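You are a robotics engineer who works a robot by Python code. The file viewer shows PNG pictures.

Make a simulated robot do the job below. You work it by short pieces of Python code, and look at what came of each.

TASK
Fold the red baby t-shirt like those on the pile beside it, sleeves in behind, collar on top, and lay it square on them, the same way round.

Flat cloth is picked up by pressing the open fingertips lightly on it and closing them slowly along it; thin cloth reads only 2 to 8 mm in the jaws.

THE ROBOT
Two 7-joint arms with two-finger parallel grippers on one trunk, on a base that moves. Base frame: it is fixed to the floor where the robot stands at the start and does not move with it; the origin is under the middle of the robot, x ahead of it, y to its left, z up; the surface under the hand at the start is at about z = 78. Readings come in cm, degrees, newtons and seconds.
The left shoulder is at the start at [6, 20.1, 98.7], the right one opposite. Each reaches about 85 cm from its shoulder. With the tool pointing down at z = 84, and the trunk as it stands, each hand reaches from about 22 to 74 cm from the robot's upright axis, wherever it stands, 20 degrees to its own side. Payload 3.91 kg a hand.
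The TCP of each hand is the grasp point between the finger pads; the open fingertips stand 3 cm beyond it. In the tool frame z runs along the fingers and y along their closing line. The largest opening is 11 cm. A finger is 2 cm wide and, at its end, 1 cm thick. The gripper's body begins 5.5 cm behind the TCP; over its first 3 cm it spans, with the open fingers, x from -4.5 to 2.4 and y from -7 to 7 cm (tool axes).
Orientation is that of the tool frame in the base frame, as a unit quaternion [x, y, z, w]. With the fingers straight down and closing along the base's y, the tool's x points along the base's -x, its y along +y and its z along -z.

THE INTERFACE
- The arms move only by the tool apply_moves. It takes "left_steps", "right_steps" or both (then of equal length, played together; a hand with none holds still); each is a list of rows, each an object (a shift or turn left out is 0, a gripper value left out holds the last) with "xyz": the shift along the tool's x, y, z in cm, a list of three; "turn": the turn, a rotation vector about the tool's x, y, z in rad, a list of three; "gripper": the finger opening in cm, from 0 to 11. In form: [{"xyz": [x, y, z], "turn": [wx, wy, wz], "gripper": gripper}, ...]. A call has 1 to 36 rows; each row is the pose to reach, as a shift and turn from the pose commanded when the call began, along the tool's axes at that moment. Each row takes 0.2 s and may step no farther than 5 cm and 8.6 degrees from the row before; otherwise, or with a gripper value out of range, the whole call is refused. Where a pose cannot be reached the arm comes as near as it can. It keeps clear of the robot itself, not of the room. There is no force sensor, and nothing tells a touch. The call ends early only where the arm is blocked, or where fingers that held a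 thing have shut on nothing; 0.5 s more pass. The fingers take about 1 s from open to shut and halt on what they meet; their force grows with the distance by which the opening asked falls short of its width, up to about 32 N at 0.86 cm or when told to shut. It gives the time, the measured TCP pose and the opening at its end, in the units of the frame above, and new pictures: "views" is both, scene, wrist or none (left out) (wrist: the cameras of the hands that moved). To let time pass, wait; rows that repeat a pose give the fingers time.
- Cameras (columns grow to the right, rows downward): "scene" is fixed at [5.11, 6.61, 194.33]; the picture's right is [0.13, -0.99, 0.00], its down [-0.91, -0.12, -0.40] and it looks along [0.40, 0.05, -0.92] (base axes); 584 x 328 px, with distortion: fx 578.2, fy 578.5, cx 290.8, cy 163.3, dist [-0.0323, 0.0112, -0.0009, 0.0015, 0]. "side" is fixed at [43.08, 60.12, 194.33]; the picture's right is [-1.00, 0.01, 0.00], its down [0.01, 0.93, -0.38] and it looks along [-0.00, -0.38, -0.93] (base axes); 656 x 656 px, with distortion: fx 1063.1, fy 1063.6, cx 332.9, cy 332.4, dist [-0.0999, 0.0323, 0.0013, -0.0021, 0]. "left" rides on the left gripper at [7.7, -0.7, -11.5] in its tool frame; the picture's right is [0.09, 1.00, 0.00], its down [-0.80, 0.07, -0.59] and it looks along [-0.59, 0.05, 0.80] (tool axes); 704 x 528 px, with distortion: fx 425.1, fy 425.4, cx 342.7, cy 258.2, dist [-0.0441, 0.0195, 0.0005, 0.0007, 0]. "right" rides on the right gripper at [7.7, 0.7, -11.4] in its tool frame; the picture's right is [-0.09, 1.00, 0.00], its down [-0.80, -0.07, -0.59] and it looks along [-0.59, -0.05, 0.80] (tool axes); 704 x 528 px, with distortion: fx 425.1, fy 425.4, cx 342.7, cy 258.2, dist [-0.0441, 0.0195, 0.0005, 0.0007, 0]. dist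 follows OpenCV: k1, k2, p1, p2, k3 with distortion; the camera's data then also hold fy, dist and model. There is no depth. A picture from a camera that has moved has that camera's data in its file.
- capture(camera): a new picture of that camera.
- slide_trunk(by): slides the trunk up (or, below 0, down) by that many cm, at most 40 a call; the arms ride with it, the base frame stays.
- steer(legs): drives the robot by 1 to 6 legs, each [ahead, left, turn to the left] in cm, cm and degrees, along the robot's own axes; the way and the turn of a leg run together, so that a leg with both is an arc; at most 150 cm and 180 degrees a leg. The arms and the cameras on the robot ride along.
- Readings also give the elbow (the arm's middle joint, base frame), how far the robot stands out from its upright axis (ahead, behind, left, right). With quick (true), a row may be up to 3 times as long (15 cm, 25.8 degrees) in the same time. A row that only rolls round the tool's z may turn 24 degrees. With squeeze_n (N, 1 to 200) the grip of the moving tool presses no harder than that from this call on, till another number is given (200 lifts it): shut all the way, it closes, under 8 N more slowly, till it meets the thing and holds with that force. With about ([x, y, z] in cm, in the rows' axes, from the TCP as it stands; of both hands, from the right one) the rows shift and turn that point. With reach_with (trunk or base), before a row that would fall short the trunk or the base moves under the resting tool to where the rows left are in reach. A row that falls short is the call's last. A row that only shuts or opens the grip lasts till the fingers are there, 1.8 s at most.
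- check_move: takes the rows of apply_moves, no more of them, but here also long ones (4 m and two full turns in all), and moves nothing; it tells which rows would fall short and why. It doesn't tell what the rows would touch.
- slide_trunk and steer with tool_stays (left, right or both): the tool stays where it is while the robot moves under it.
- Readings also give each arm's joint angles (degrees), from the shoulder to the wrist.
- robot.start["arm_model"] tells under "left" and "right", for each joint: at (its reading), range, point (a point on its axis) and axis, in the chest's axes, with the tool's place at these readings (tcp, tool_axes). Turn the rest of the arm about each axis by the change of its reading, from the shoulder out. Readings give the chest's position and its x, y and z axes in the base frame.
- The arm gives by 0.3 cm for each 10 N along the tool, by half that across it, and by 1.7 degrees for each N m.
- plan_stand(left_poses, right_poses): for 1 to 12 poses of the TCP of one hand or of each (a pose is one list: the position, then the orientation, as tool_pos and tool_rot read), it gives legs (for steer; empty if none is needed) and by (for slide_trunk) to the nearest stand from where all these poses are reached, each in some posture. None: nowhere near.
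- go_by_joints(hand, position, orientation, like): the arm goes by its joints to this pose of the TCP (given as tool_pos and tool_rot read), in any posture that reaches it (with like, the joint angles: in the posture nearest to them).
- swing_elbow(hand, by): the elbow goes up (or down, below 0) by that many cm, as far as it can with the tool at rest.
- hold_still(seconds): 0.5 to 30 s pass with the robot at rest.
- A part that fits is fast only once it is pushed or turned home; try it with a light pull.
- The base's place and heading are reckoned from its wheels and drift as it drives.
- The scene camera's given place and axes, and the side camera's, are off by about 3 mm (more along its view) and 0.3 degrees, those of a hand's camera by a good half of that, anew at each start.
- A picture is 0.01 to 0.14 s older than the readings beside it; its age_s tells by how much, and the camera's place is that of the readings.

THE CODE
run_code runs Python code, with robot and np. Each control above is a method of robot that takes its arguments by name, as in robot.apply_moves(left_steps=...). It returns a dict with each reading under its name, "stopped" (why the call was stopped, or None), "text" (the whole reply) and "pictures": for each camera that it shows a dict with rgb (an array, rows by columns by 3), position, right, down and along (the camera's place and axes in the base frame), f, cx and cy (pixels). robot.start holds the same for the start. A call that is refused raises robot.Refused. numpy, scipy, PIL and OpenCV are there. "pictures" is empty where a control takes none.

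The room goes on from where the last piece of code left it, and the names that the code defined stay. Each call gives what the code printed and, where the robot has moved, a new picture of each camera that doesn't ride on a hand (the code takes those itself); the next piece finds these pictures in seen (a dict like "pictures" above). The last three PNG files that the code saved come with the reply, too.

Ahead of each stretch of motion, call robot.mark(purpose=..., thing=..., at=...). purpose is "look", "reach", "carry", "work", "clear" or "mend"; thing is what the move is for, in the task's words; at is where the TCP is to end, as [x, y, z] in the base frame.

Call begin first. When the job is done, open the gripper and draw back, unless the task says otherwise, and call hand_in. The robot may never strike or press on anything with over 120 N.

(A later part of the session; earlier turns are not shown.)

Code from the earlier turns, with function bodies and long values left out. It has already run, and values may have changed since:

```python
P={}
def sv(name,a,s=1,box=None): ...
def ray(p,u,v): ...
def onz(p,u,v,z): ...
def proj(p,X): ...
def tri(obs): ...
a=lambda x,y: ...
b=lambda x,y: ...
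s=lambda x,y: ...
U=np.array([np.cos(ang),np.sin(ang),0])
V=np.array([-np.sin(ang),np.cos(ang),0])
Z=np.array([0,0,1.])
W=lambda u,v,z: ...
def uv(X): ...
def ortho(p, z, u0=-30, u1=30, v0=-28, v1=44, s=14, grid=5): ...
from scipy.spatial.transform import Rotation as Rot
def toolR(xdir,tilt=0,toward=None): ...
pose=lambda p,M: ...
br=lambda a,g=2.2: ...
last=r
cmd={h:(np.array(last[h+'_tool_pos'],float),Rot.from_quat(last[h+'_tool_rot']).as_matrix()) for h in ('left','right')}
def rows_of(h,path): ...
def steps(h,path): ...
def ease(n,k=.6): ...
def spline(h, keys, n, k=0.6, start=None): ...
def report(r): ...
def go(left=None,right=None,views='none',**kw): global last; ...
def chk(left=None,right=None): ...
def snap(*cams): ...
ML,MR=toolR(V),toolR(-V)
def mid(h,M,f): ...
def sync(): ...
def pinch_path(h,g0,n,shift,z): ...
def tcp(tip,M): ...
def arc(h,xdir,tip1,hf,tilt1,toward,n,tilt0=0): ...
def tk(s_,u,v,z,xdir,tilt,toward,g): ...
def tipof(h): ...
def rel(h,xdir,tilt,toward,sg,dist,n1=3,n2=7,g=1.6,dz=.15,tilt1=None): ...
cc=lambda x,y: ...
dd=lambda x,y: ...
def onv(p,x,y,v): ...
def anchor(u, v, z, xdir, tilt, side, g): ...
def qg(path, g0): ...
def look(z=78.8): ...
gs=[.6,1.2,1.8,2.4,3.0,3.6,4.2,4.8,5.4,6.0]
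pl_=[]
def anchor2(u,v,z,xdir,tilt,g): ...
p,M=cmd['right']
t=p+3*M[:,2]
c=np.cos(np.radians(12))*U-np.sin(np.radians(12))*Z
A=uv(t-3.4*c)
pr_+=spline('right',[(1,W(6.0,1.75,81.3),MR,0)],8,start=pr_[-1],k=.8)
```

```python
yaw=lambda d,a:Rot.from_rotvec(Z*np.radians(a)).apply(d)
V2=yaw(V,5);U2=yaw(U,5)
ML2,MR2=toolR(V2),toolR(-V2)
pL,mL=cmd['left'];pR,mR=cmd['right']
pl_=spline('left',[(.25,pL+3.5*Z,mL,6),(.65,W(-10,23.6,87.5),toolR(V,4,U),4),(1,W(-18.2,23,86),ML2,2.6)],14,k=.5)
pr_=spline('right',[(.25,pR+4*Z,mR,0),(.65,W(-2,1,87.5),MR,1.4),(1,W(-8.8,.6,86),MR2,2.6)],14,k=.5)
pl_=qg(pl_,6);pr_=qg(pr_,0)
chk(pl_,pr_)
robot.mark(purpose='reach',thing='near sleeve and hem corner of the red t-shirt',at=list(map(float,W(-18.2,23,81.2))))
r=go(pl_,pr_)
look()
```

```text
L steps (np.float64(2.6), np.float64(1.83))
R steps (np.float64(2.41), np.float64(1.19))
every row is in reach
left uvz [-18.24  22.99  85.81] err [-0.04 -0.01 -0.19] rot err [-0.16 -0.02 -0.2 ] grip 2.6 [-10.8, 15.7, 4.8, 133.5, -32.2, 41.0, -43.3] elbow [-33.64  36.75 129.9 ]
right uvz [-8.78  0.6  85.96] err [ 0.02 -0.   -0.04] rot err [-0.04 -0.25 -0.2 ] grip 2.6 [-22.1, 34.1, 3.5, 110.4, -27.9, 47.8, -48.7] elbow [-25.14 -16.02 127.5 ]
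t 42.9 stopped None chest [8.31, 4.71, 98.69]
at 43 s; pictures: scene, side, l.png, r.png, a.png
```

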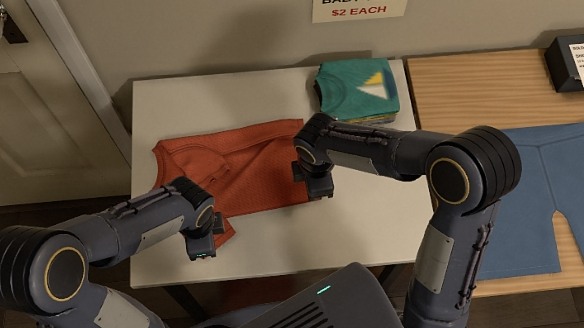

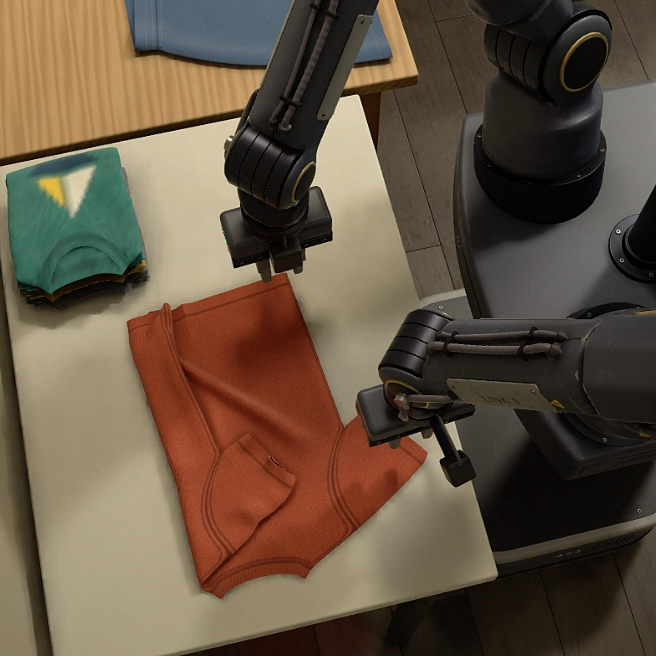

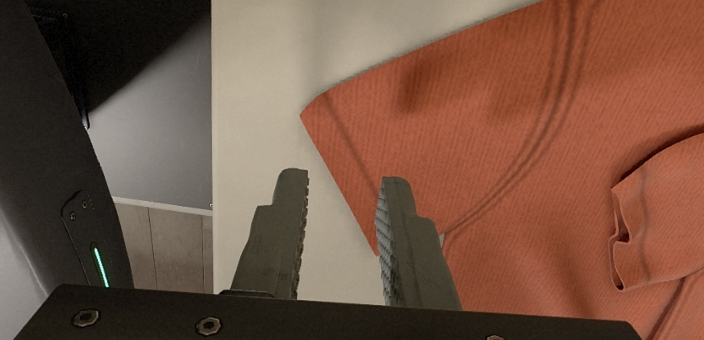

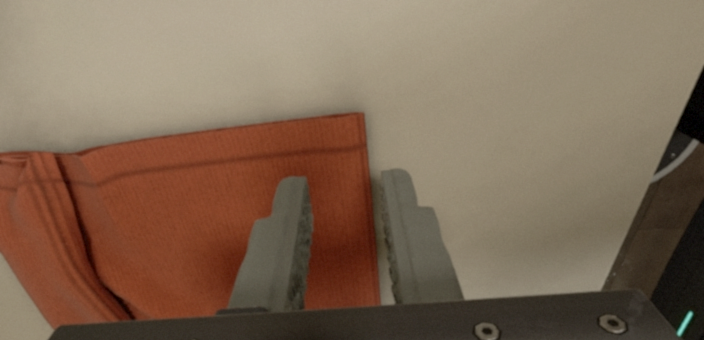

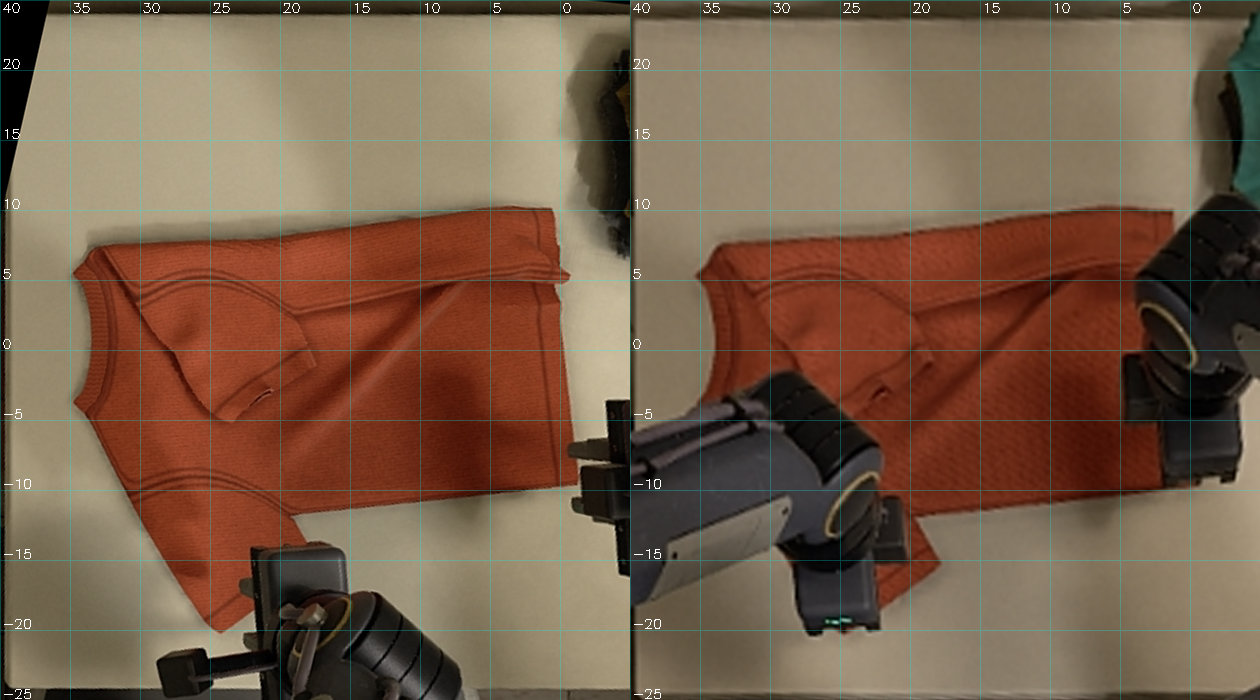

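```python
print('cuff tip',uv(onz(P['left'],300,115,78.3)),'cuff lo',uv(onz(P['left'],377,256,78.3)),'top edge',uv(onz(P['left'],326,91,78.5)),'pit',uv(onz(P['left'],443,235,78.3)))
print('hem',uv(onz(P['right'],364,113,78.2)),uv(onz(P['right'],380,300,78.2)))
print('side',[uv(onz(P['side'],*q,78.3)) for q in [(427,455),(286,273),(127,321),(222,599),(306,579)]])
sv('a.png',ortho(P['side'],78.6,-23,13,-4,38,26))
```

```text
cuff tip [-20.44  24.22  78.3 ] cuff lo [-15.36  17.21  78.3 ] top edge [-19.45  25.49  78.5 ] pit [-12.2   19.17  78.3 ]
hem [-9.78 -1.2  78.2 ] [-11.05  10.1   78.2 ]
side [array([-20.23,  24.42,  78.3 ]), array([-9.63, -1.4 , 78.3 ]), array([10.09,  0.37, 78.3 ]), array([ 5.38, 34.79, 78.3 ]), array([-3.88, 34.78, 78.3 ])]
at 43 s; pictures: a.png
```

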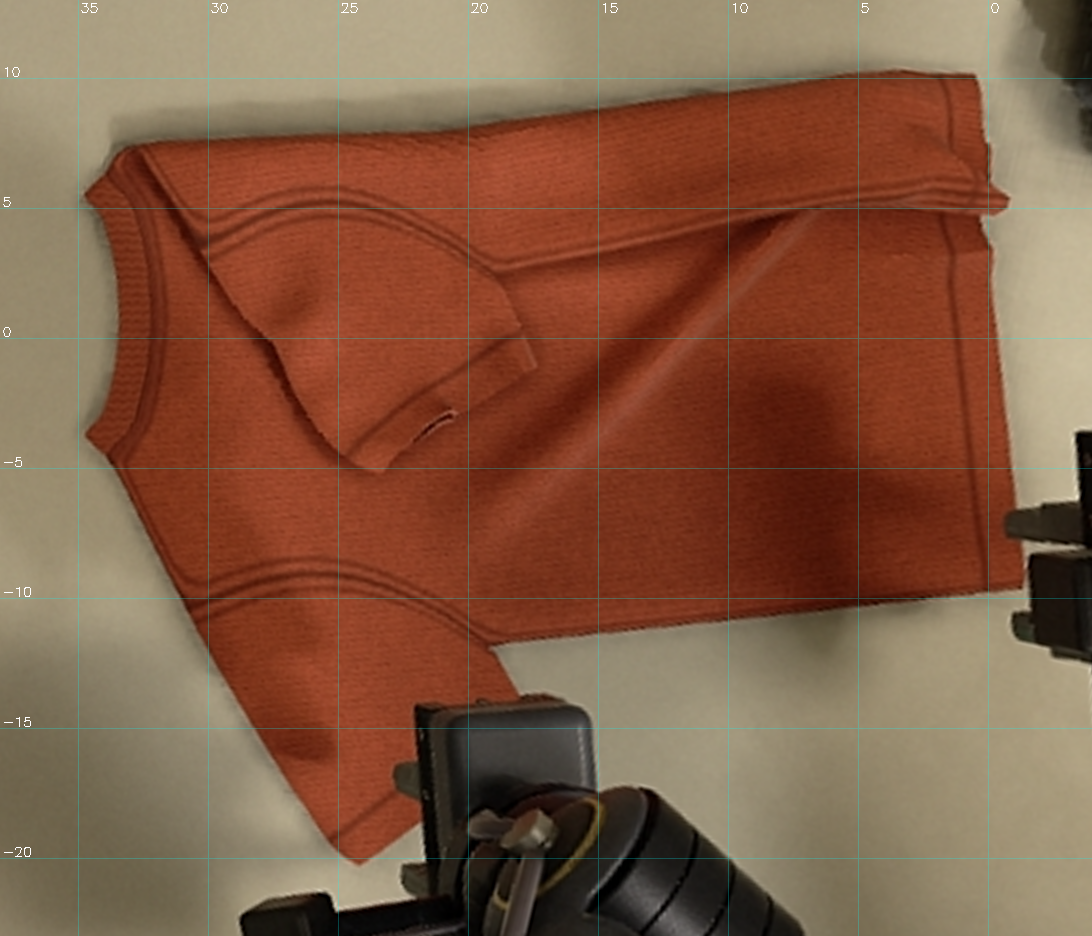

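```python
sync()
gl=W(-18.0,23.3,80.95);gr=W(-8.7,.8,81.0)
pl_=spline('left',[(1,gl,ML2,2.6)],6,k=1);pr_=[(p,M,2.2) for p,M,g in spline('right',[(1,gr,MR2,2.2)],6,k=1)]
gL=[2.6,2.15,1.7,1.25,.8,.4,0,0];gR=[2.2,1.8,1.4,1.0,.6,0,0,0]
for i in range(8):
    f=min(1,(i+1)/5)
    pl_.append((gl+1.1*f*U2+.05*Z,ML2,gL[i]));pr_.append((gr+.05*Z,MR2,gR[i]))
robot.mark(purpose='reach',thing='near sleeve and hem corner of the red t-shirt',at=list(map(float,pl_[-1][0])))
r=go(pl_,pr_)
if r['left_grip_width']>.15 and r['right_grip_width']>.15:
    robot.mark(purpose='work',thing='near side of the red t-shirt',at=list(map(float,gr-.9*U+.8*Z)))
    r=go(spline('left',[(1,cmd['left'][0]+.7*Z,ML2,0)],4),spline('right',[(1,gr-.9*U-.2*V+.8*Z,MR2,0)],4))
look(78.5)
```

```text
left uvz [-16.92  23.4   81.21] err [-0.01  0.01  0.21] rot err [ 0.14 -0.39  0.28] grip 0.16 [-10.2, 25.2, 0.1, 133.2, -40.7, 31.4, -37.7] elbow [-28.44  35.27 128.3 ]
right uvz [-8.66  0.88 81.27] err [0.04 0.08 0.22] rot err [-0.32 -0.05  0.12] grip 0.36 [-21.8, 40.8, 1.3, 111.1, -31.1, 40.6, -46.3] elbow [-22.17 -14.22 125.6 ]
t 46.6 stopped None chest [8.28, 4.69, 98.7]
left uvz [-16.89  23.42  81.69] err [ 0.02  0.02 -0.01] rot err [ 0.14 -0.39  0.28] grip 0.16 [-10.1, 24.2, 0.7, 133.1, -39.8, 32.5, -38.5] elbow [-29.01  35.5  128.5 ]
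right uvz [-9.62  0.65 81.78] err [-0.02  0.05 -0.02] rot err [-0.44  0.18  0.12] grip 0.32 [-22.3, 39.1, 1.5, 113.0, -30.9, 40.8, -45.9] elbow [-22.96 -14.56 126.1 ]
t 47.9 stopped None chest [8.33, 4.71, 98.69]
at 48 s; pictures: scene, side, l.png, r.png, a.png
```

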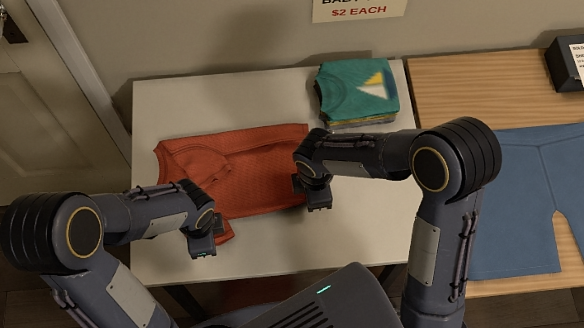

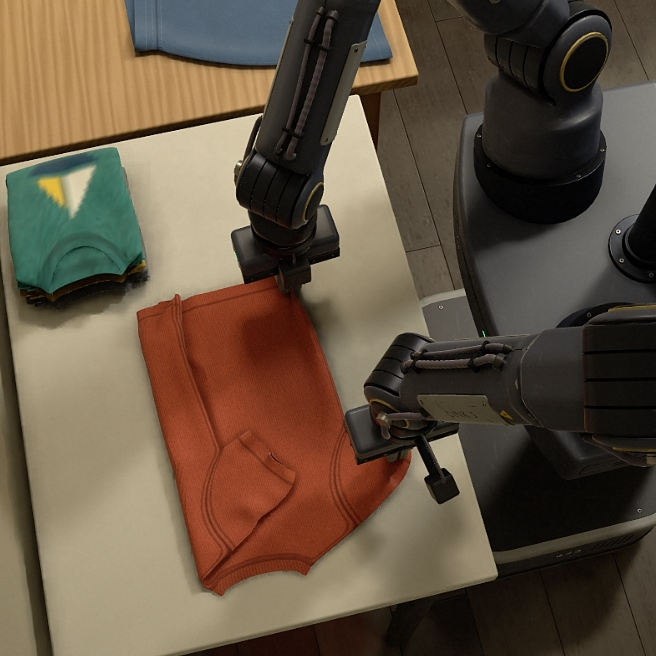

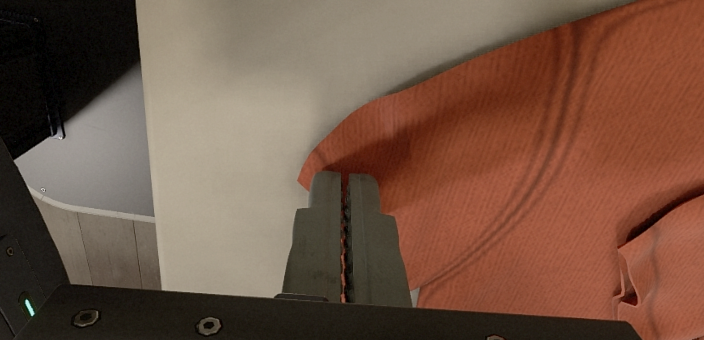

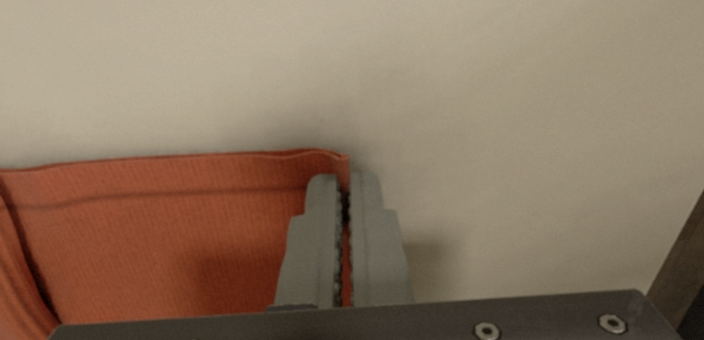

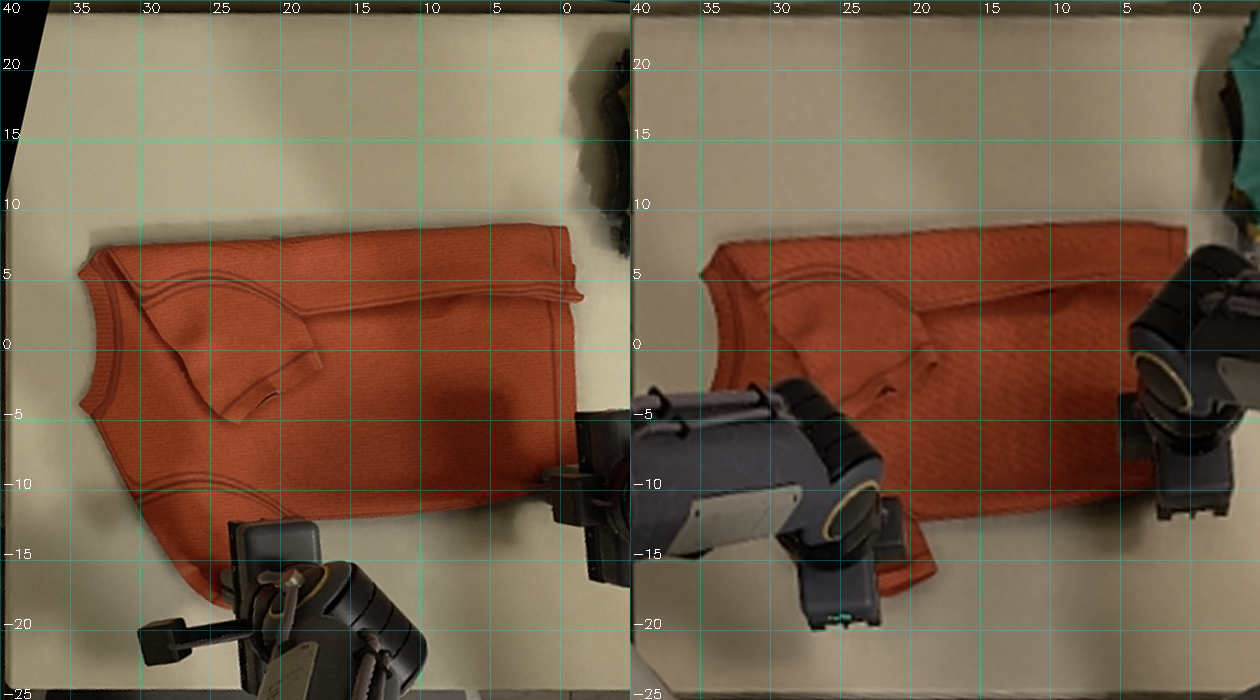

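```python
V3=yaw(V,4);U3=yaw(U,4)
pl_=arc('left',V3,W(2.5,24.2,80.5),.8,34,U3,18);pr_=arc('right',-V3,W(-1.2,1.0,80.0),.85,38,U3,18)
chk(pl_,pr_)
```

```text
L steps (np.float64(2.41), np.float64(2.91))
R steps (np.float64(1.14), np.float64(3.25))
every row is in reach
at 48 s; pictures: scene, side
```

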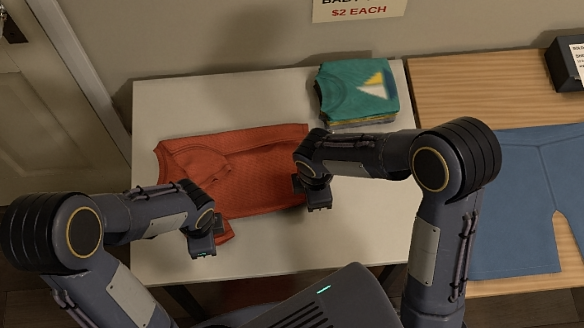

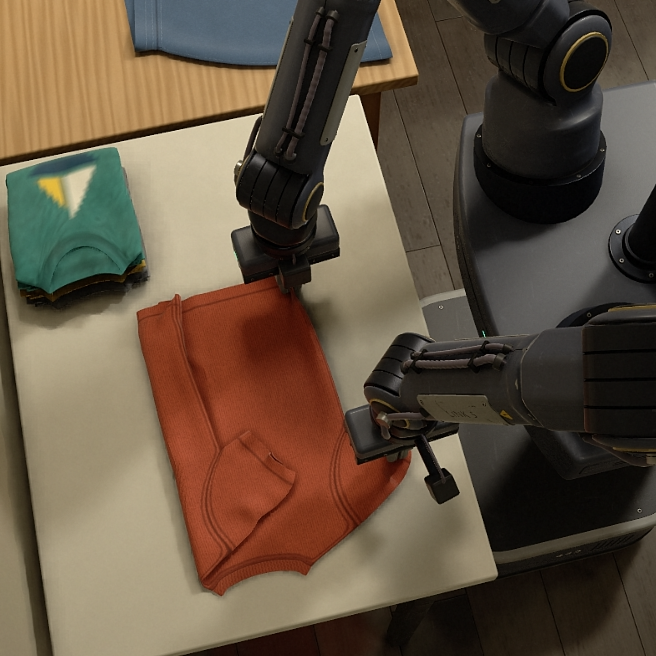

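```python
robot.mark(purpose='work',thing='near side and sleeve of the red t-shirt',at=list(map(float,pl_[-1][0])))
r=go(pl_,pr_)
look(78.8)
```

```text
left uvz [ 4.16 24.41 83.05] err [-0.01  0.1   0.06] rot err [ 0.39 -0.29  0.29] grip 0.16 [0.2, 63.4, 6.0, 54.0, -17.6, 98.3, -72.2] elbow [-12.37  32.46 112.9 ]
right uvz [ 0.64  1.2  82.33] err [-0.    0.07 -0.03] rot err [-0.02  0.21  0.32] grip 0.32 [-11.3, 69.2, 7.0, 54.8, -14.1, 99.6, -67.7] elbow [-11.68 -11.36 112.1 ]
t 51.9 stopped None chest [8.46, 4.75, 98.69]
at 52 s; pictures: scene, side, l.png, r.png, a.png
```

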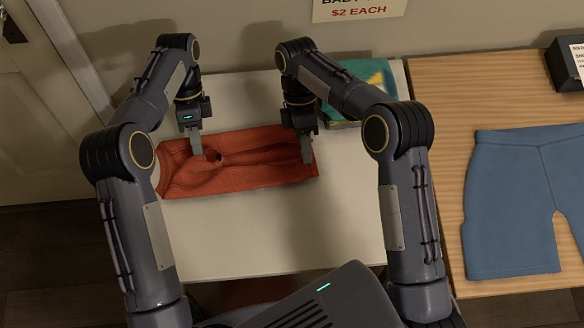

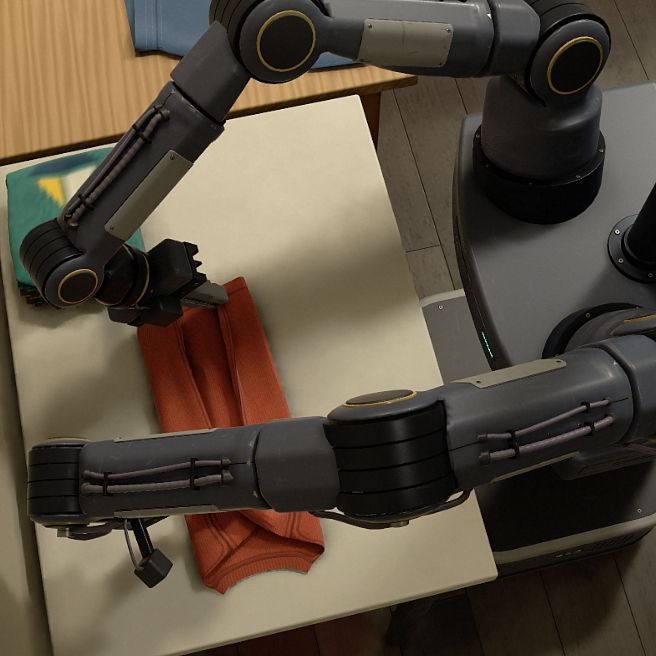

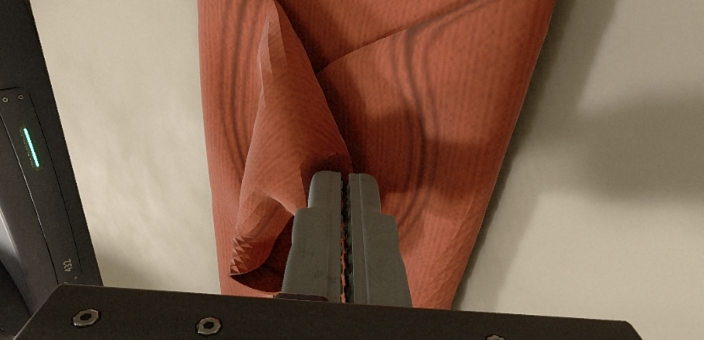

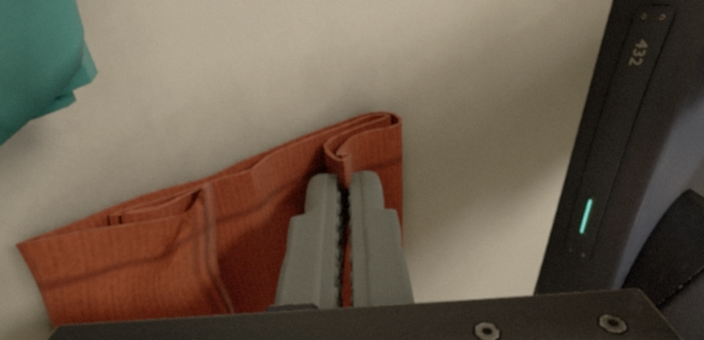

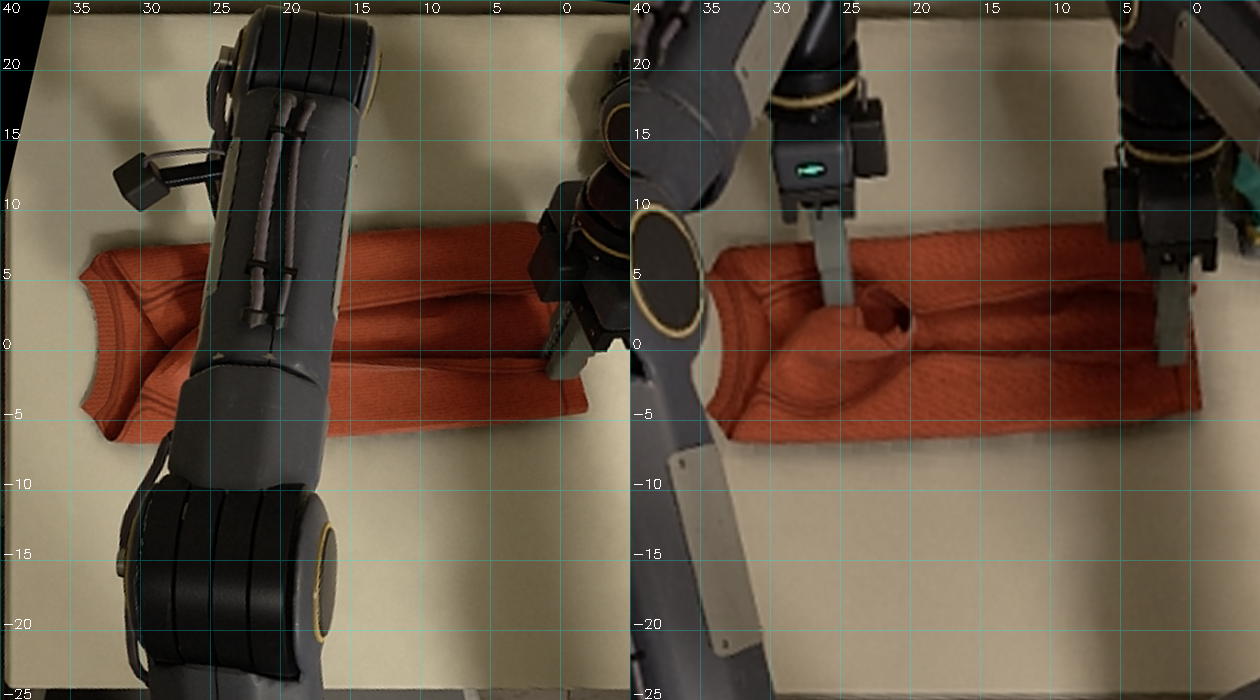

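```python
def rel2(h,xdir,tilt,toward):
    t=tipof(h);M=cmd[h][1];T=W(*t)
    out=[(tcp(T+.35*Z-.15*toward,M),M,0.),(tcp(T+.75*Z-.3*toward,M),M,1.0),(tcp(T+.9*Z-.2*toward,M),M,2.0),(tcp(T+1.0*Z+.2*toward,M),M,2.0)]
    M2=toolR(xdir,tilt-14,toward)
    out+=spline(h,[(.45,tcp(T+2.4*Z+2.2*toward,M),M,2.0),(1,tcp(T+7*Z+3.5*toward,M2),M2,2.0)],7,start=out[-1],k=.5)
    return out
pl_=rel2('left',V3,34,U3);pr_=rel2('right',-V3,38,U3)
chk(pl_,pr_)
robot.mark(purpose='clear',thing='near side and sleeve of the red t-shirt',at=list(map(float,pl_[-1][0])))
r=go(pl_,pr_)
look(78.8)
```

```text
L steps (np.float64(1.5), np.float64(4.37))
R steps (np.float64(1.51), np.float64(4.37))
every row is in reach
left uvz [ 7.01 24.64 90.36] err [-0.01  0.13  0.04] rot err [-0.13  0.08  0.42] grip 1.96 [-2.8, 53.7, 6.5, 55.8, -19.7, 93.7, -71.6] elbow [-15.48  32.75 118.  ]
right uvz [ 3.46  1.44 89.76] err [-0.05  0.11  0.02] rot err [-0.12 -0.18  0.2 ] grip 2.04 [-14.9, 58.7, 7.1, 57.1, -16.8, 95.0, -66.6] elbow [-14.74 -12.21 117.8 ]
t 55.6 stopped None chest [8.44, 4.75, 98.69]
at 56 s; pictures: scene, side, l.png, r.png, a.png
```

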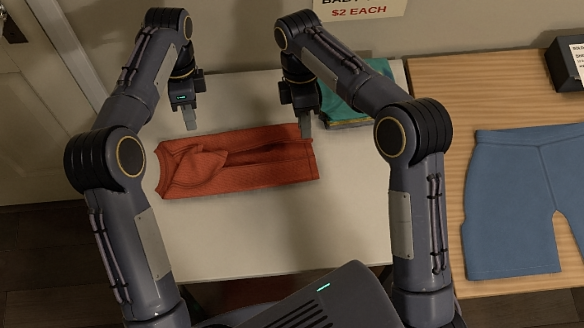

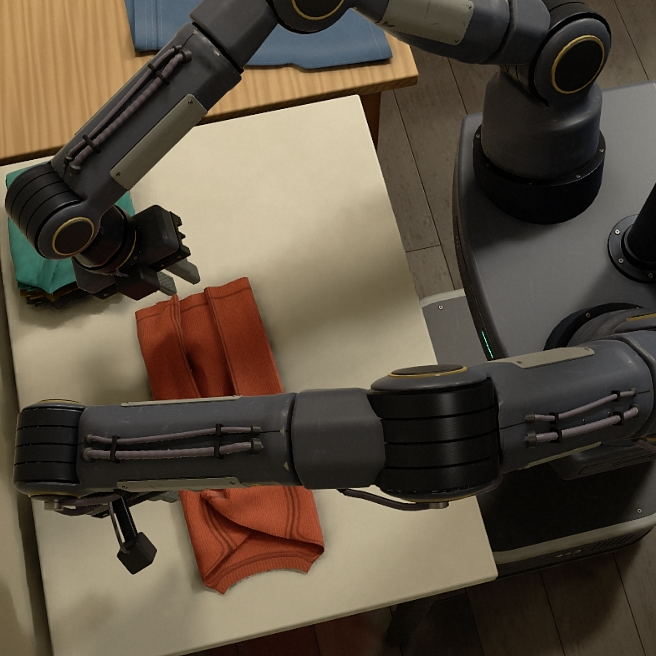

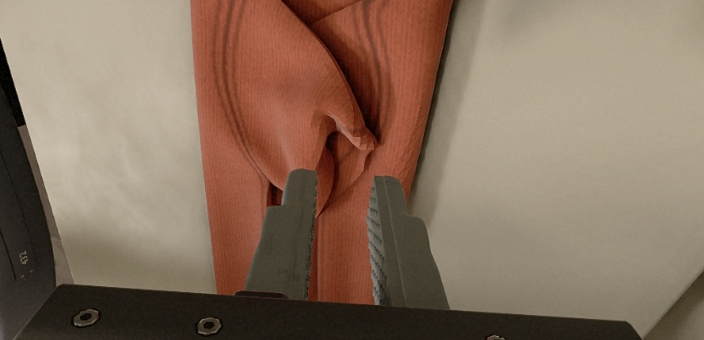

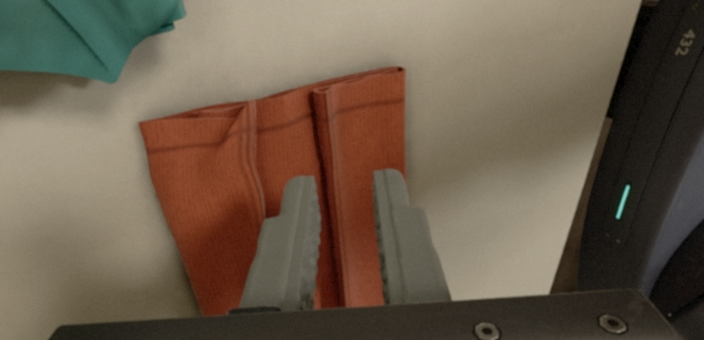

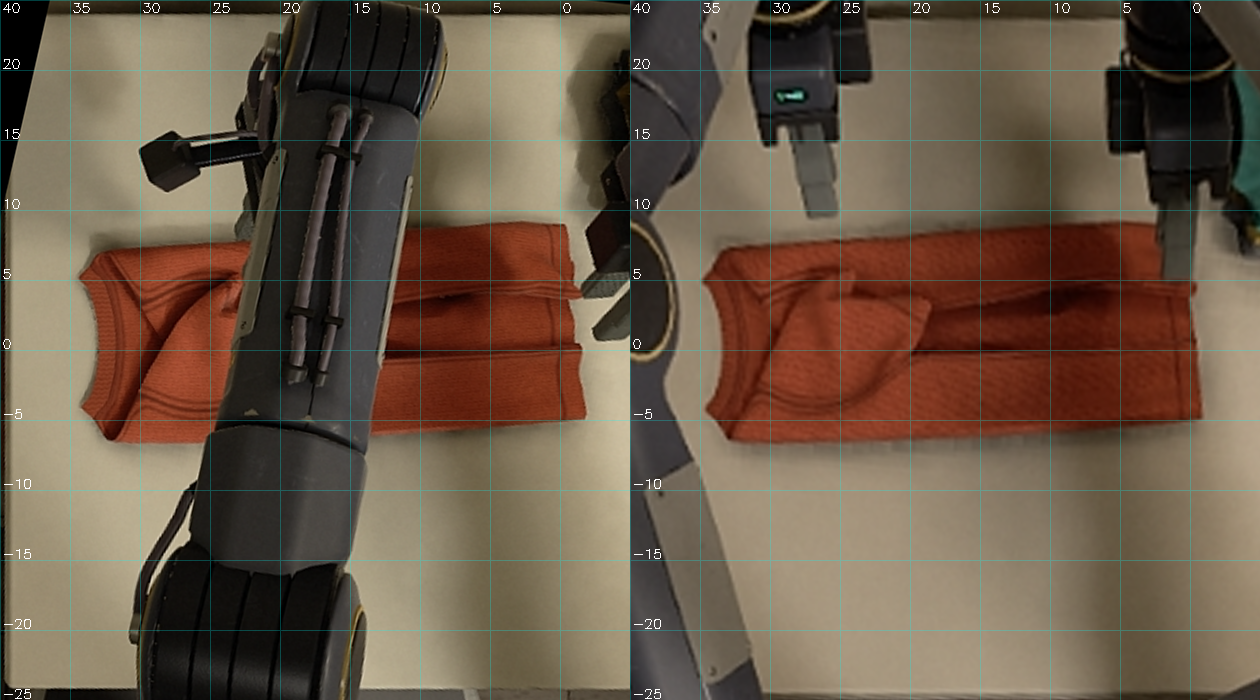

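```python
print(tri([(P['right'],140,123),(P['side'],135.5,310.5)]),uv(tri([(P['right'],140,123),(P['side'],135.5,310.5)])[0]),uv(tri([(P['right'],404,68),(P['side'],247.5,276.5)])[0]))
print([uv(onz(P['right'],*q,78.5)) for q in [(140,122),(190,110),(250,99),(313,86),(360,73),(404,67)]])
V4=yaw(V,3);U4=yaw(U,3)
def TR(xdir,lean_u,lean_v):
    # body leans by lean_u toward U4 (about the closing line), then by lean_v toward V4
    M=toolR(xdir,lean_u,U4)
    return Rot.from_rotvec(np.cross(Z,V4)*np.radians(lean_v)).as_matrix()@M
def key(s_,u,v,z,M,g): return (s_,tcp(W(u,v,z),M),M,g)
sync()
MLh,MRh=TR(-U4,10,-5),TR(-U4,-17,-5)
def approach():
    pl_=spline('left',[key(.5,7.0,14,88,mid('left',MLh,.6),2.3),key(.82,7.3,2.6,85,mid('left',MLh,.97),2.7),key(1,7.3,.7,82,MLh,2.7)],19,k=.5)
    pr_=spline('right',[key(.45,-3.2,0,86.5,mid('right',MRh,.55),2.3),key(.82,-3.4,-.4,84,mid('right',MRh,.97),2.7),key(1,-3.4,-.4,82,MRh,2.7)],19,k=.5)
    return qg(pl_,2.),qg(pr_,2.)
pl_,pr_=approach()
chk(pl_,pr_)
def half(tl,tr,el,er,n=24,hf=.82,lu=(10,4,-17,-36),lv=(-5,28,20)):
    a=[];b=[]
    for s_ in ease(n,.6):
        ph=np.pi*s_;f=(1-np.cos(ph))/2
        for out,t0,t1,l0,l1,v1 in ((a,tl,el,lu[0],lu[1],lv[1]),(b,tr,er,lu[2],lu[3],lv[2])):
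            r_=np.linalg.norm((t1-t0)[:2])/2
            t=t0+(t1-t0)*f;t[2]=t0[2]+hf*r_*np.sin(ph)+(t1[2]-t0[2])*s_
            M=TR(-U4,l0+(l1-l0)*f,lv[0]+(v1-lv[0])*s_)
            out.append((tcp(t,M),M,0.))
    return a,b
a_,b_=half(W(7.3,1.6,78.5),W(-3.4,.6,78.5),W(5.8,30.4,81),W(-4.9,29.9,81),n=14)
chk(pl_+a_,pr_+b_)
```

```text
(array([65.88,  9.96, 78.96]), [0.02, 0.02]) [ 8.8  -0.43 78.96] [-4.98 -1.53 79.3 ]
[array([ 8.79, -0.36, 78.5 ]), array([ 6.44, -0.59, 78.5 ]), array([ 3.45, -0.72, 78.5 ]), array([ 0.05, -0.97, 78.5 ]), array([-2.7 , -1.34, 78.5 ]), array([-5.45, -1.4 , 78.5 ])]
L steps (np.float64(2.93), np.float64(7.28))
R steps (np.float64(0.95), np.float64(7.89))
every row is in reach
L steps (np.float64(4.48), np.float64(7.28))
R steps (np.float64(4.49), np.float64(7.89))
every row is in reach
at 56 s; pictures: scene, side
```

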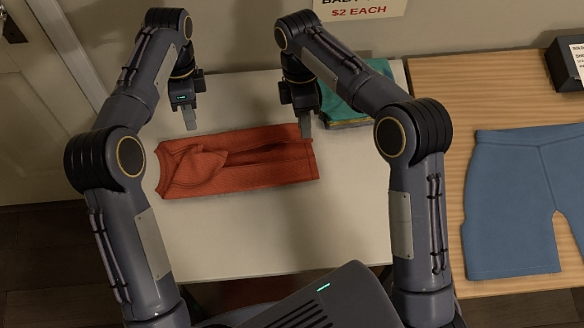

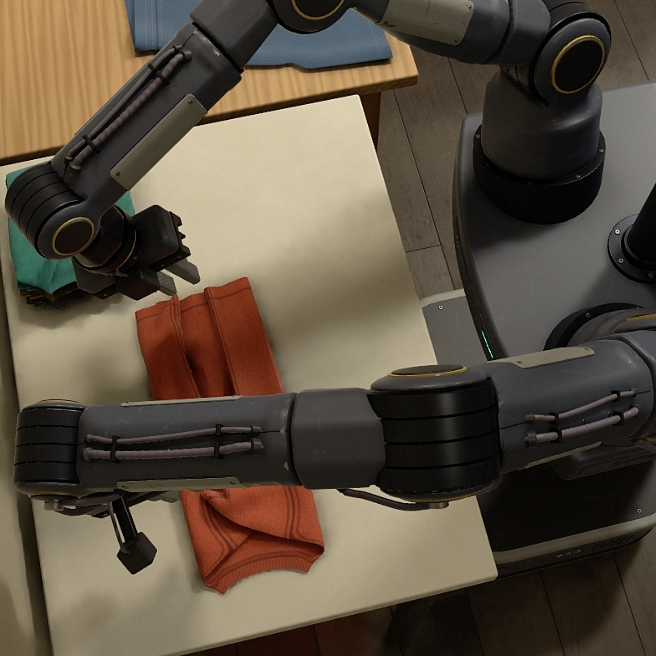

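```python
AM=robot.start['arm_model']
def fk(h,q,r=None):
    r=r or last;m=AM[h];Rm=np.eye(3);t=np.zeros(3);pts=[];axs=[]
    for i in range(7):
        p=np.array(m['point'][i]);a=np.array(m['axis'][i]);a=a/np.linalg.norm(a)
        pts.append(Rm@p+t);axs.append(Rm@a)
        Ri=Rot.from_rotvec(a*np.radians(q[i]-m['at'][i])).as_matrix()
        t=Rm@(p-Ri@p)+t;Rm=Rm@Ri
    C=np.array(r['chest axes']).T;c=np.array(r['chest position'])
    return C@(Rm@np.array(m['tcp'])+t)+c,C@Rm@np.array(m['tool_axes']).T,[C@p+c for p in pts],[C@a for a in axs]
def ik(h,q,p,M,r=None):
    q=np.array(q,float);lo,hi=np.array(AM[h]['range']).T
    for it in range(60):
        x,N,pts,axs=fk(h,q,r);e=np.r_[p-x,20*Rot.from_matrix(M@N.T).as_rotvec()]
        if np.linalg.norm(e)<.02:break
        J=np.array([np.r_[np.cross(a,x-o),20*a] for a,o in zip(axs,pts)]).T
        q=np.clip(q+np.degrees(J.T@np.linalg.solve(J@J.T+1*np.eye(6),e)),lo,hi)
    return q,np.linalg.norm(e)
def balls(h,q,r=None):
    x,N,p,a=fk(h,q,r);B=[]
    for f in np.linspace(0,1,10): B.append(('up',p[1]+(p[3]-p[1])*f,5.5));B.append(('fore',p[3]+(p[5]-p[3])*f,5-.7*f))
    for s_ in (-1.5,1.5): B.append(('elbow',p[3]+s_*a[3],6.5));B.append(('wrist',p[5]+s_*a[5],5.0))
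    for z in (-17,-14): B.append(('neck',x+z*N[:,2],4.2))
    for y in (-3,0,3):
        for z in (-7.5,-10.5): B.append(('body',x+N@[0,y,z],3.0))
    B.append(('box',x+N@[-2.5,0,-8],3));B.append(('cam',x+N@[8.3,0,-12.3],2.4))
    return B
def sim(pl,pr,every=3):
    q={h:np.array(last[h+'_joint angles']) for h in ('left','right')}
    for i in range(len(pl or pr)):
        er=0
        for h,pa in (('left',pl),('right',pr)):
            if pa: q[h],e=ik(h,q[h],pa[i][0],pa[i][1]);er=max(er,e)
        A,B=balls('left',q['left']),balls('right',q['right'])
        d=min((np.linalg.norm(a[1]-b[1])-a[2]-b[2],a[0],b[0]) for a in A for b in B)
        wall=26-max(uv(a[1])[0]+a[2] for a in A+B)
        if i%every==0 or i==len(pl or pr)-1: print(i,'gap %.1f %s/%s wall %.1f err %.2f'%(*d,wall,er),q['left'].round(),q['right'].round())
print(fk('left',last['left_joint angles'])[0],last['left_tool_pos'],fk('right',last['right_joint angles'])[2][3],last['right_elbow'])
sim(pl_+a_,pr_+b_,2)
```

```text
[58.5  33.91 90.45] [58.62, 34.03, 90.36] [ 45.64  -6.68 117.69] [45.5, -6.7, 117.8]
0 gap 11.0 wrist/wrist wall 6.7 err 0.01 [ -3.  54.   6.  55. -19.  93. -68.] [-15.  57.   7.  60. -16.  92. -63.]
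2 gap 12.0 wrist/wrist wall 7.0 err 0.01 [ -5.  54.   4.  56. -18.  92. -59.] [-14.  51.   6.  70. -13.  84. -55.]
4 gap 12.7 wrist/wrist wall 7.4 err 0.00 [ -8.  54.   2.  57. -16.  90. -47.] [-14.  45.   4.  80. -11.  74. -45.]
6 gap 11.5 body/box wall 7.8 err 0.00 [-12.  54.  -0.  57. -14.  88. -32.] [-15.  39.   1.  90.  -9.  64. -33.]
8 gap 9.6 body/box wall 8.2 err 0.00 [-17.  56.  -3.  56. -13.  87. -15.] [-18.  34.  -2.  99.  -9.  53. -20.]
10 gap 7.4 body/box wall 8.4 err 0.00 [-23.  60.  -6.  52. -11.  87.   2.] [-23.  31.  -7. 106. -10.  42.  -5.]
12 gap 5.6 cam/box wall 8.6 err 0.00 [-28.  66.  -8.  46.  -9.  88.  19.] [-31.  30. -15. 111. -13.  32.  12.]
14 gap 3.5 cam/box wall 8.8 err 0.00 [-31.  71. -10.  41.  -7.  88.  30.] [-38.  32. -22. 115. -15.  25.  26.]
16 gap 2.9 cam/box wall 8.8 err 0.01 [-31.  74. -10.  39.  -7.  88.  32.] [-39.  34. -23. 116. -15.  23.  28.]
18 gap 2.6 cam/box wall 8.8 err 0.00 [-31.  75. -10.  39.  -7.  87.  34.] [-39.  35. -24. 116. -15.  21.  29.]
20 gap 2.6 cam/box wall 9.0 err 0.00 [-29.  71.  -9.  45.  -6.  82.  32.] [-45.  38. -27. 115. -15.  22.  33.]
22 gap 2.7 cam/box wall 9.5 err 0.00 [-27.  62.  -8.  52.  -5.  81.  28.] [-56.  36. -31. 111. -17.  32.  39.]
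24 gap 3.1 cam/box wall 10.8 err 0.00 [-21.  50.  -7.  62.  -3.  78.  21.] [-69.  41. -33. 102. -19.  41.  49.]
26 gap 2.6 fore/wrist wall 12.3 err 0.00 [-10.  41.  -6.  70.  -1.  74.   9.] [-77.  53. -33.  89. -20.  48.  57.]
28 gap 0.4 up/fore wall 13.3 err 0.00 [ 1. 40. -5. 74.  4. 70. -4.] [-80.  66. -33.  77. -20.  52.  63.]
30 gap -1.3 up/fore wall 13.6 err 0.00 [  9.  42.  -3.  75.   7.  66. -12.] [-80.  76. -32.  70. -20.  54.  66.]
32 gap -1.9 up/fore wall 13.7 err 0.02 [ 13.  45.  -2.  75.  10.  64. -16.] [-80.  81. -32.  67. -20.  54.  67.]
at 56 s; pictures: none, as the robot has not moved
```

```python
def simq(pl,pr):
    q={h:np.array(last[h+'_joint angles']) for h in ('left','right')};worst=(99,);er=0
    for i in range(len(pl)):
        for h,pa in (('left',pl),('right',pr)):
            q[h],e=ik(h,q[h],pa[i][0],pa[i][1]);er=max(er,e)
        if i>=len(pl)-12:
            A,B=balls('left',q['left']),balls('right',q['right'])
            worst=min(worst,min((np.linalg.norm(a[1]-b[1])-a[2]-b[2],a[0],b[0]) for a in A for b in B))
    return worst,round(er,2),q['left'].round(),q['right'].round(),uv(fk('right',q['right'])[2][3]),uv(fk('left',q['left'])[2][3])
for lu,lv in [((10,10,-17,-17),(-5,28,0)),((10,10,-17,-17),(-5,28,15)),((10,10,-17,-25),(-5,28,0)),((10,4,-17,-25),(-5,28,-10)),((10,15,-17,-12),(-5,30,10)),((10,15,-17,-17),(-5,30,10)),((10,10,-17,-22),(-5,32,10))]:
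    a_,b_=half(W(7.3,1.6,78.5),W(-3.4,.6,78.5),W(5.8,30.4,81),W(-4.9,29.9,81),n=14,lu=lu,lv=lv)
    print(lu,lv,*simq(pl_+a_,pr_+b_))
```

```text
(10, 10, -17, -17) (-5, 28, 0) (np.float64(2.4774849947797266), 'fore', 'wrist') 0.02 [ 12.  49.  -2.  68.   8.  73. -15.] [-65.  69. -20.  71.  -8.  47.  56.] [-29.11   9.48 119.93] [-17.42  39.83 117.5 ]
(10, 10, -17, -17) (-5, 28, 15) (np.float64(-0.3092284127871183), 'fore', 'wrist') 0.02 [ 12.  49.  -2.  68.   8.  73. -15.] [-67.  78. -23.  56. -11.  67.  56.] [-29.79  13.17 115.68] [-17.42  39.83 117.5 ]
(10, 10, -17, -25) (-5, 28, 0) (np.float64(2.7354044198677965), 'cam', 'box') 0.02 [ 12.  49.  -2.  68.   8.  73. -15.] [-71.  69. -25.  77. -12.  40.  63.] [-32.21  10.73 120.3 ] [-17.42  39.83 117.5 ]
(10, 4, -17, -25) (-5, 28, -10) (np.float64(2.710143267814253), 'cam', 'box') 0.02 [ 13.  45.  -2.  75.  10.  64. -16.] [-69.  65. -23.  85. -10.  27.  63.] [-31.38   8.62 122.03] [-19.02  40.35 119.13]
(10, 15, -17, -12) (-5, 30, 10) (np.float64(-0.5896993124743082), 'fore', 'wrist') 0.02 [ 13.  53.  -2.  62.   8.  81. -15.] [-64.  76. -20.  57.  -8.  66.  54.] [-27.98  11.62 116.53] [-16.08  39.84 115.55]
(10, 15, -17, -17) (-5, 30, 10) (np.float64(0.35146520704086814), 'fore', 'wrist') 0.02 [ 13.  53.  -2.  62.   8.  81. -15.] [-67.  75. -22.  62. -10.  60.  57.] [-29.67  11.99 117.3 ] [-16.08  39.84 115.55]
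(10, 10, -17, -22) (-5, 32, 10) (np.float64(1.8048660763403985), 'fore', 'wrist') 0.02 [ 15.  50.  -1.  67.  11.  74. -18.] [-70.  74. -24.  66. -13.  55.  60.] [-31.45  12.46 117.79] [-17.42  40.82 116.78]
at 56 s; pictures: none, as the robot has not moved
```

```python
robot.mark(purpose='reach',thing='hem corners of the red t-shirt',at=list(map(float,tcp(W(7.3,.7,78.3),MLh))))
r=go(pl_,pr_)
look(78.8)
```

```text
left uvz [ 7.75  0.42 84.92] err [-0.08 -0.05 -0.02] rot err [ 0.08 -0.12 -0.33] grip 2.68 [-31.4, 74.6, -10.0, 39.9, -7.0, 86.4, 33.7] elbow [-14.83  14.26 113.  ]
right uvz [-4.28 -0.72 84.83] err [-0.02 -0.02 -0.03] rot err [-0.04  0.15  0.17] grip 2.72 [-39.3, 34.8, -23.9, 116.2, -15.2, 20.8, 28.9] elbow [-27.72 -11.13 129.  ]
t 60.5 stopped None chest [8.4, 4.65, 98.69]
at 61 s; pictures: scene, side, l.png, r.png, a.png
```

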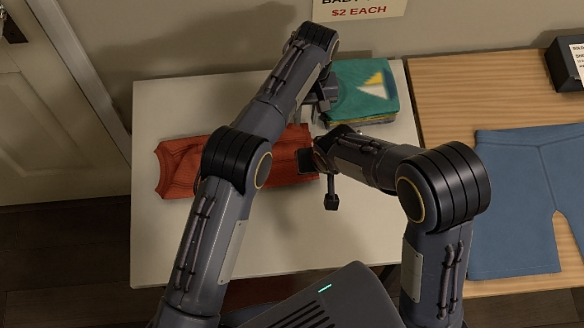

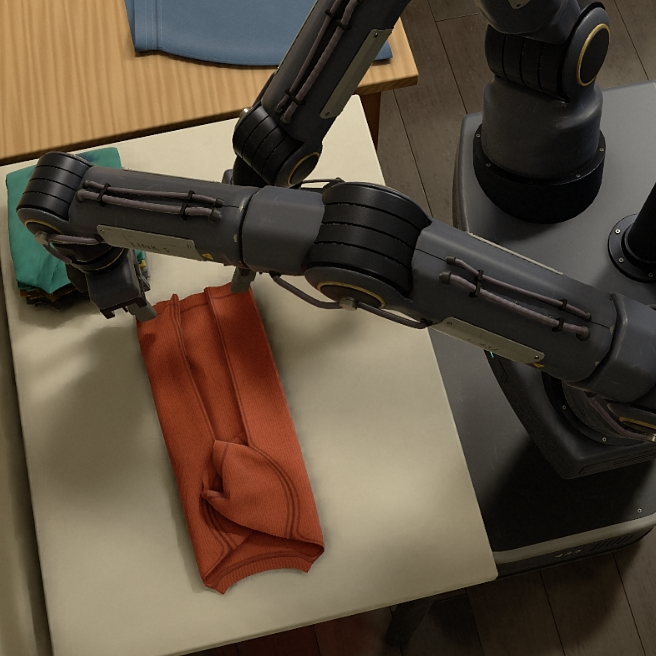

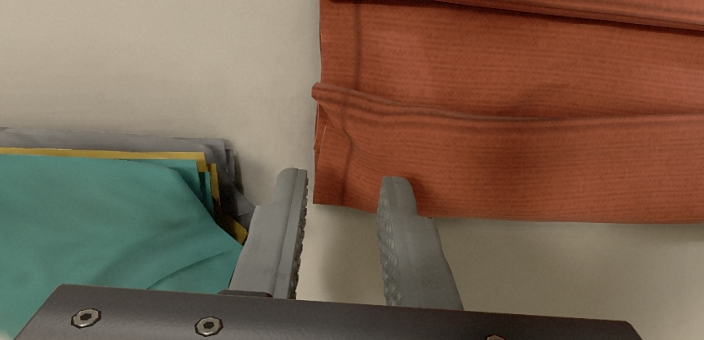

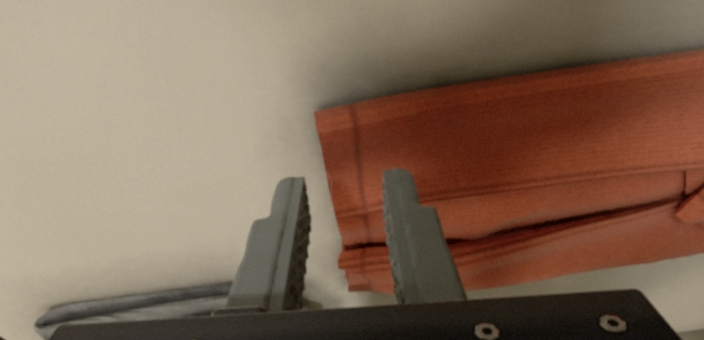

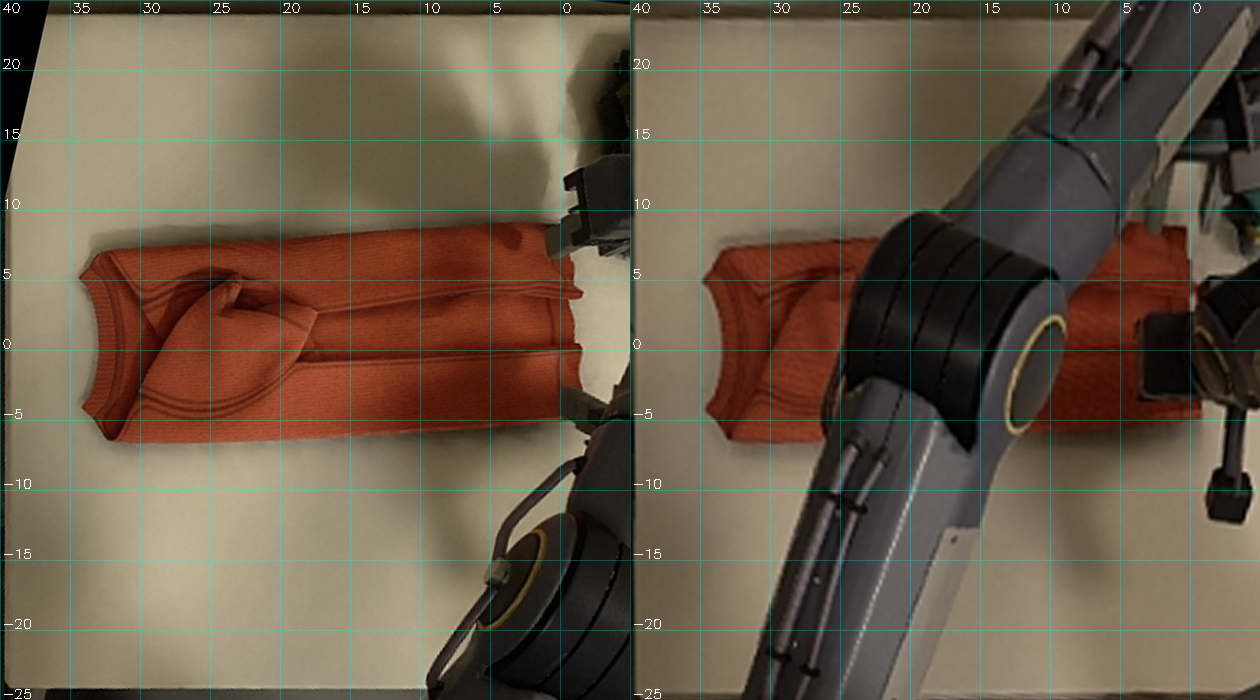

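```python
print([uv(onz(P['left'],*q,78.6)) for q in [(314,203),(315,150)]],[uv(onz(P['right'],*q,78.7)) for q in [(316,112),(326,165),(335,205)]])
sync()
tl,tr=W(7.1,.75,78.2),W(-3.2,-.15,78.3)
pl_=spline('left',[(1,tcp(tl,MLh),MLh,2.7)],6,k=1);pr_=spline('right',[(1,tcp(tr,MRh),MRh,2.7)],6,k=1)
gs=[2.7,2.3,1.9,1.5,1.1,.7,0,0,0]
for i,g in enumerate(gs):
    f=min(1,(i+1)/5)
    pl_.append((tcp(tl+1.0*f*V4+.1*f*Z,MLh),MLh,g));pr_.append((tcp(tr+1.0*f*V4+.1*f*Z,MRh),MRh,g))
robot.mark(purpose='reach',thing='hem corners of the red t-shirt',at=list(map(float,pl_[-1][0])))
r=go(pl_,pr_)
look(78.8)
```

```text
[array([ 8.73, -0.21, 78.6 ]), array([ 6.29, -0.43, 78.6 ])] [array([-5.02, -1.22, 78.7 ]), array([-2.24, -0.98, 78.7 ]), array([ 0.38, -0.69, 78.7 ])]
left uvz [ 7.59  1.54 81.28] err [0.01 0.02 0.04] rot err [ 0.26 -0.11  0.36] grip 0.32 [-30.1, 75.6, -10.4, 44.1, -7.2, 80.9, 33.8] elbow [-14.33  14.66 112.3 ]
right uvz [-4.09  0.65 81.51] err [0.03 0.1  0.25] rot err [-0.04 -0.29 -0.21] grip 0.64 [-39.6, 41.4, -24.1, 115.8, -14.3, 14.8, 30.9] elbow [-25.46  -8.36 127.4 ]
t 68.7 stopped None chest [8.36, 4.66, 98.7]
at 69 s; pictures: scene, side, l.png, r.png, a.png
```

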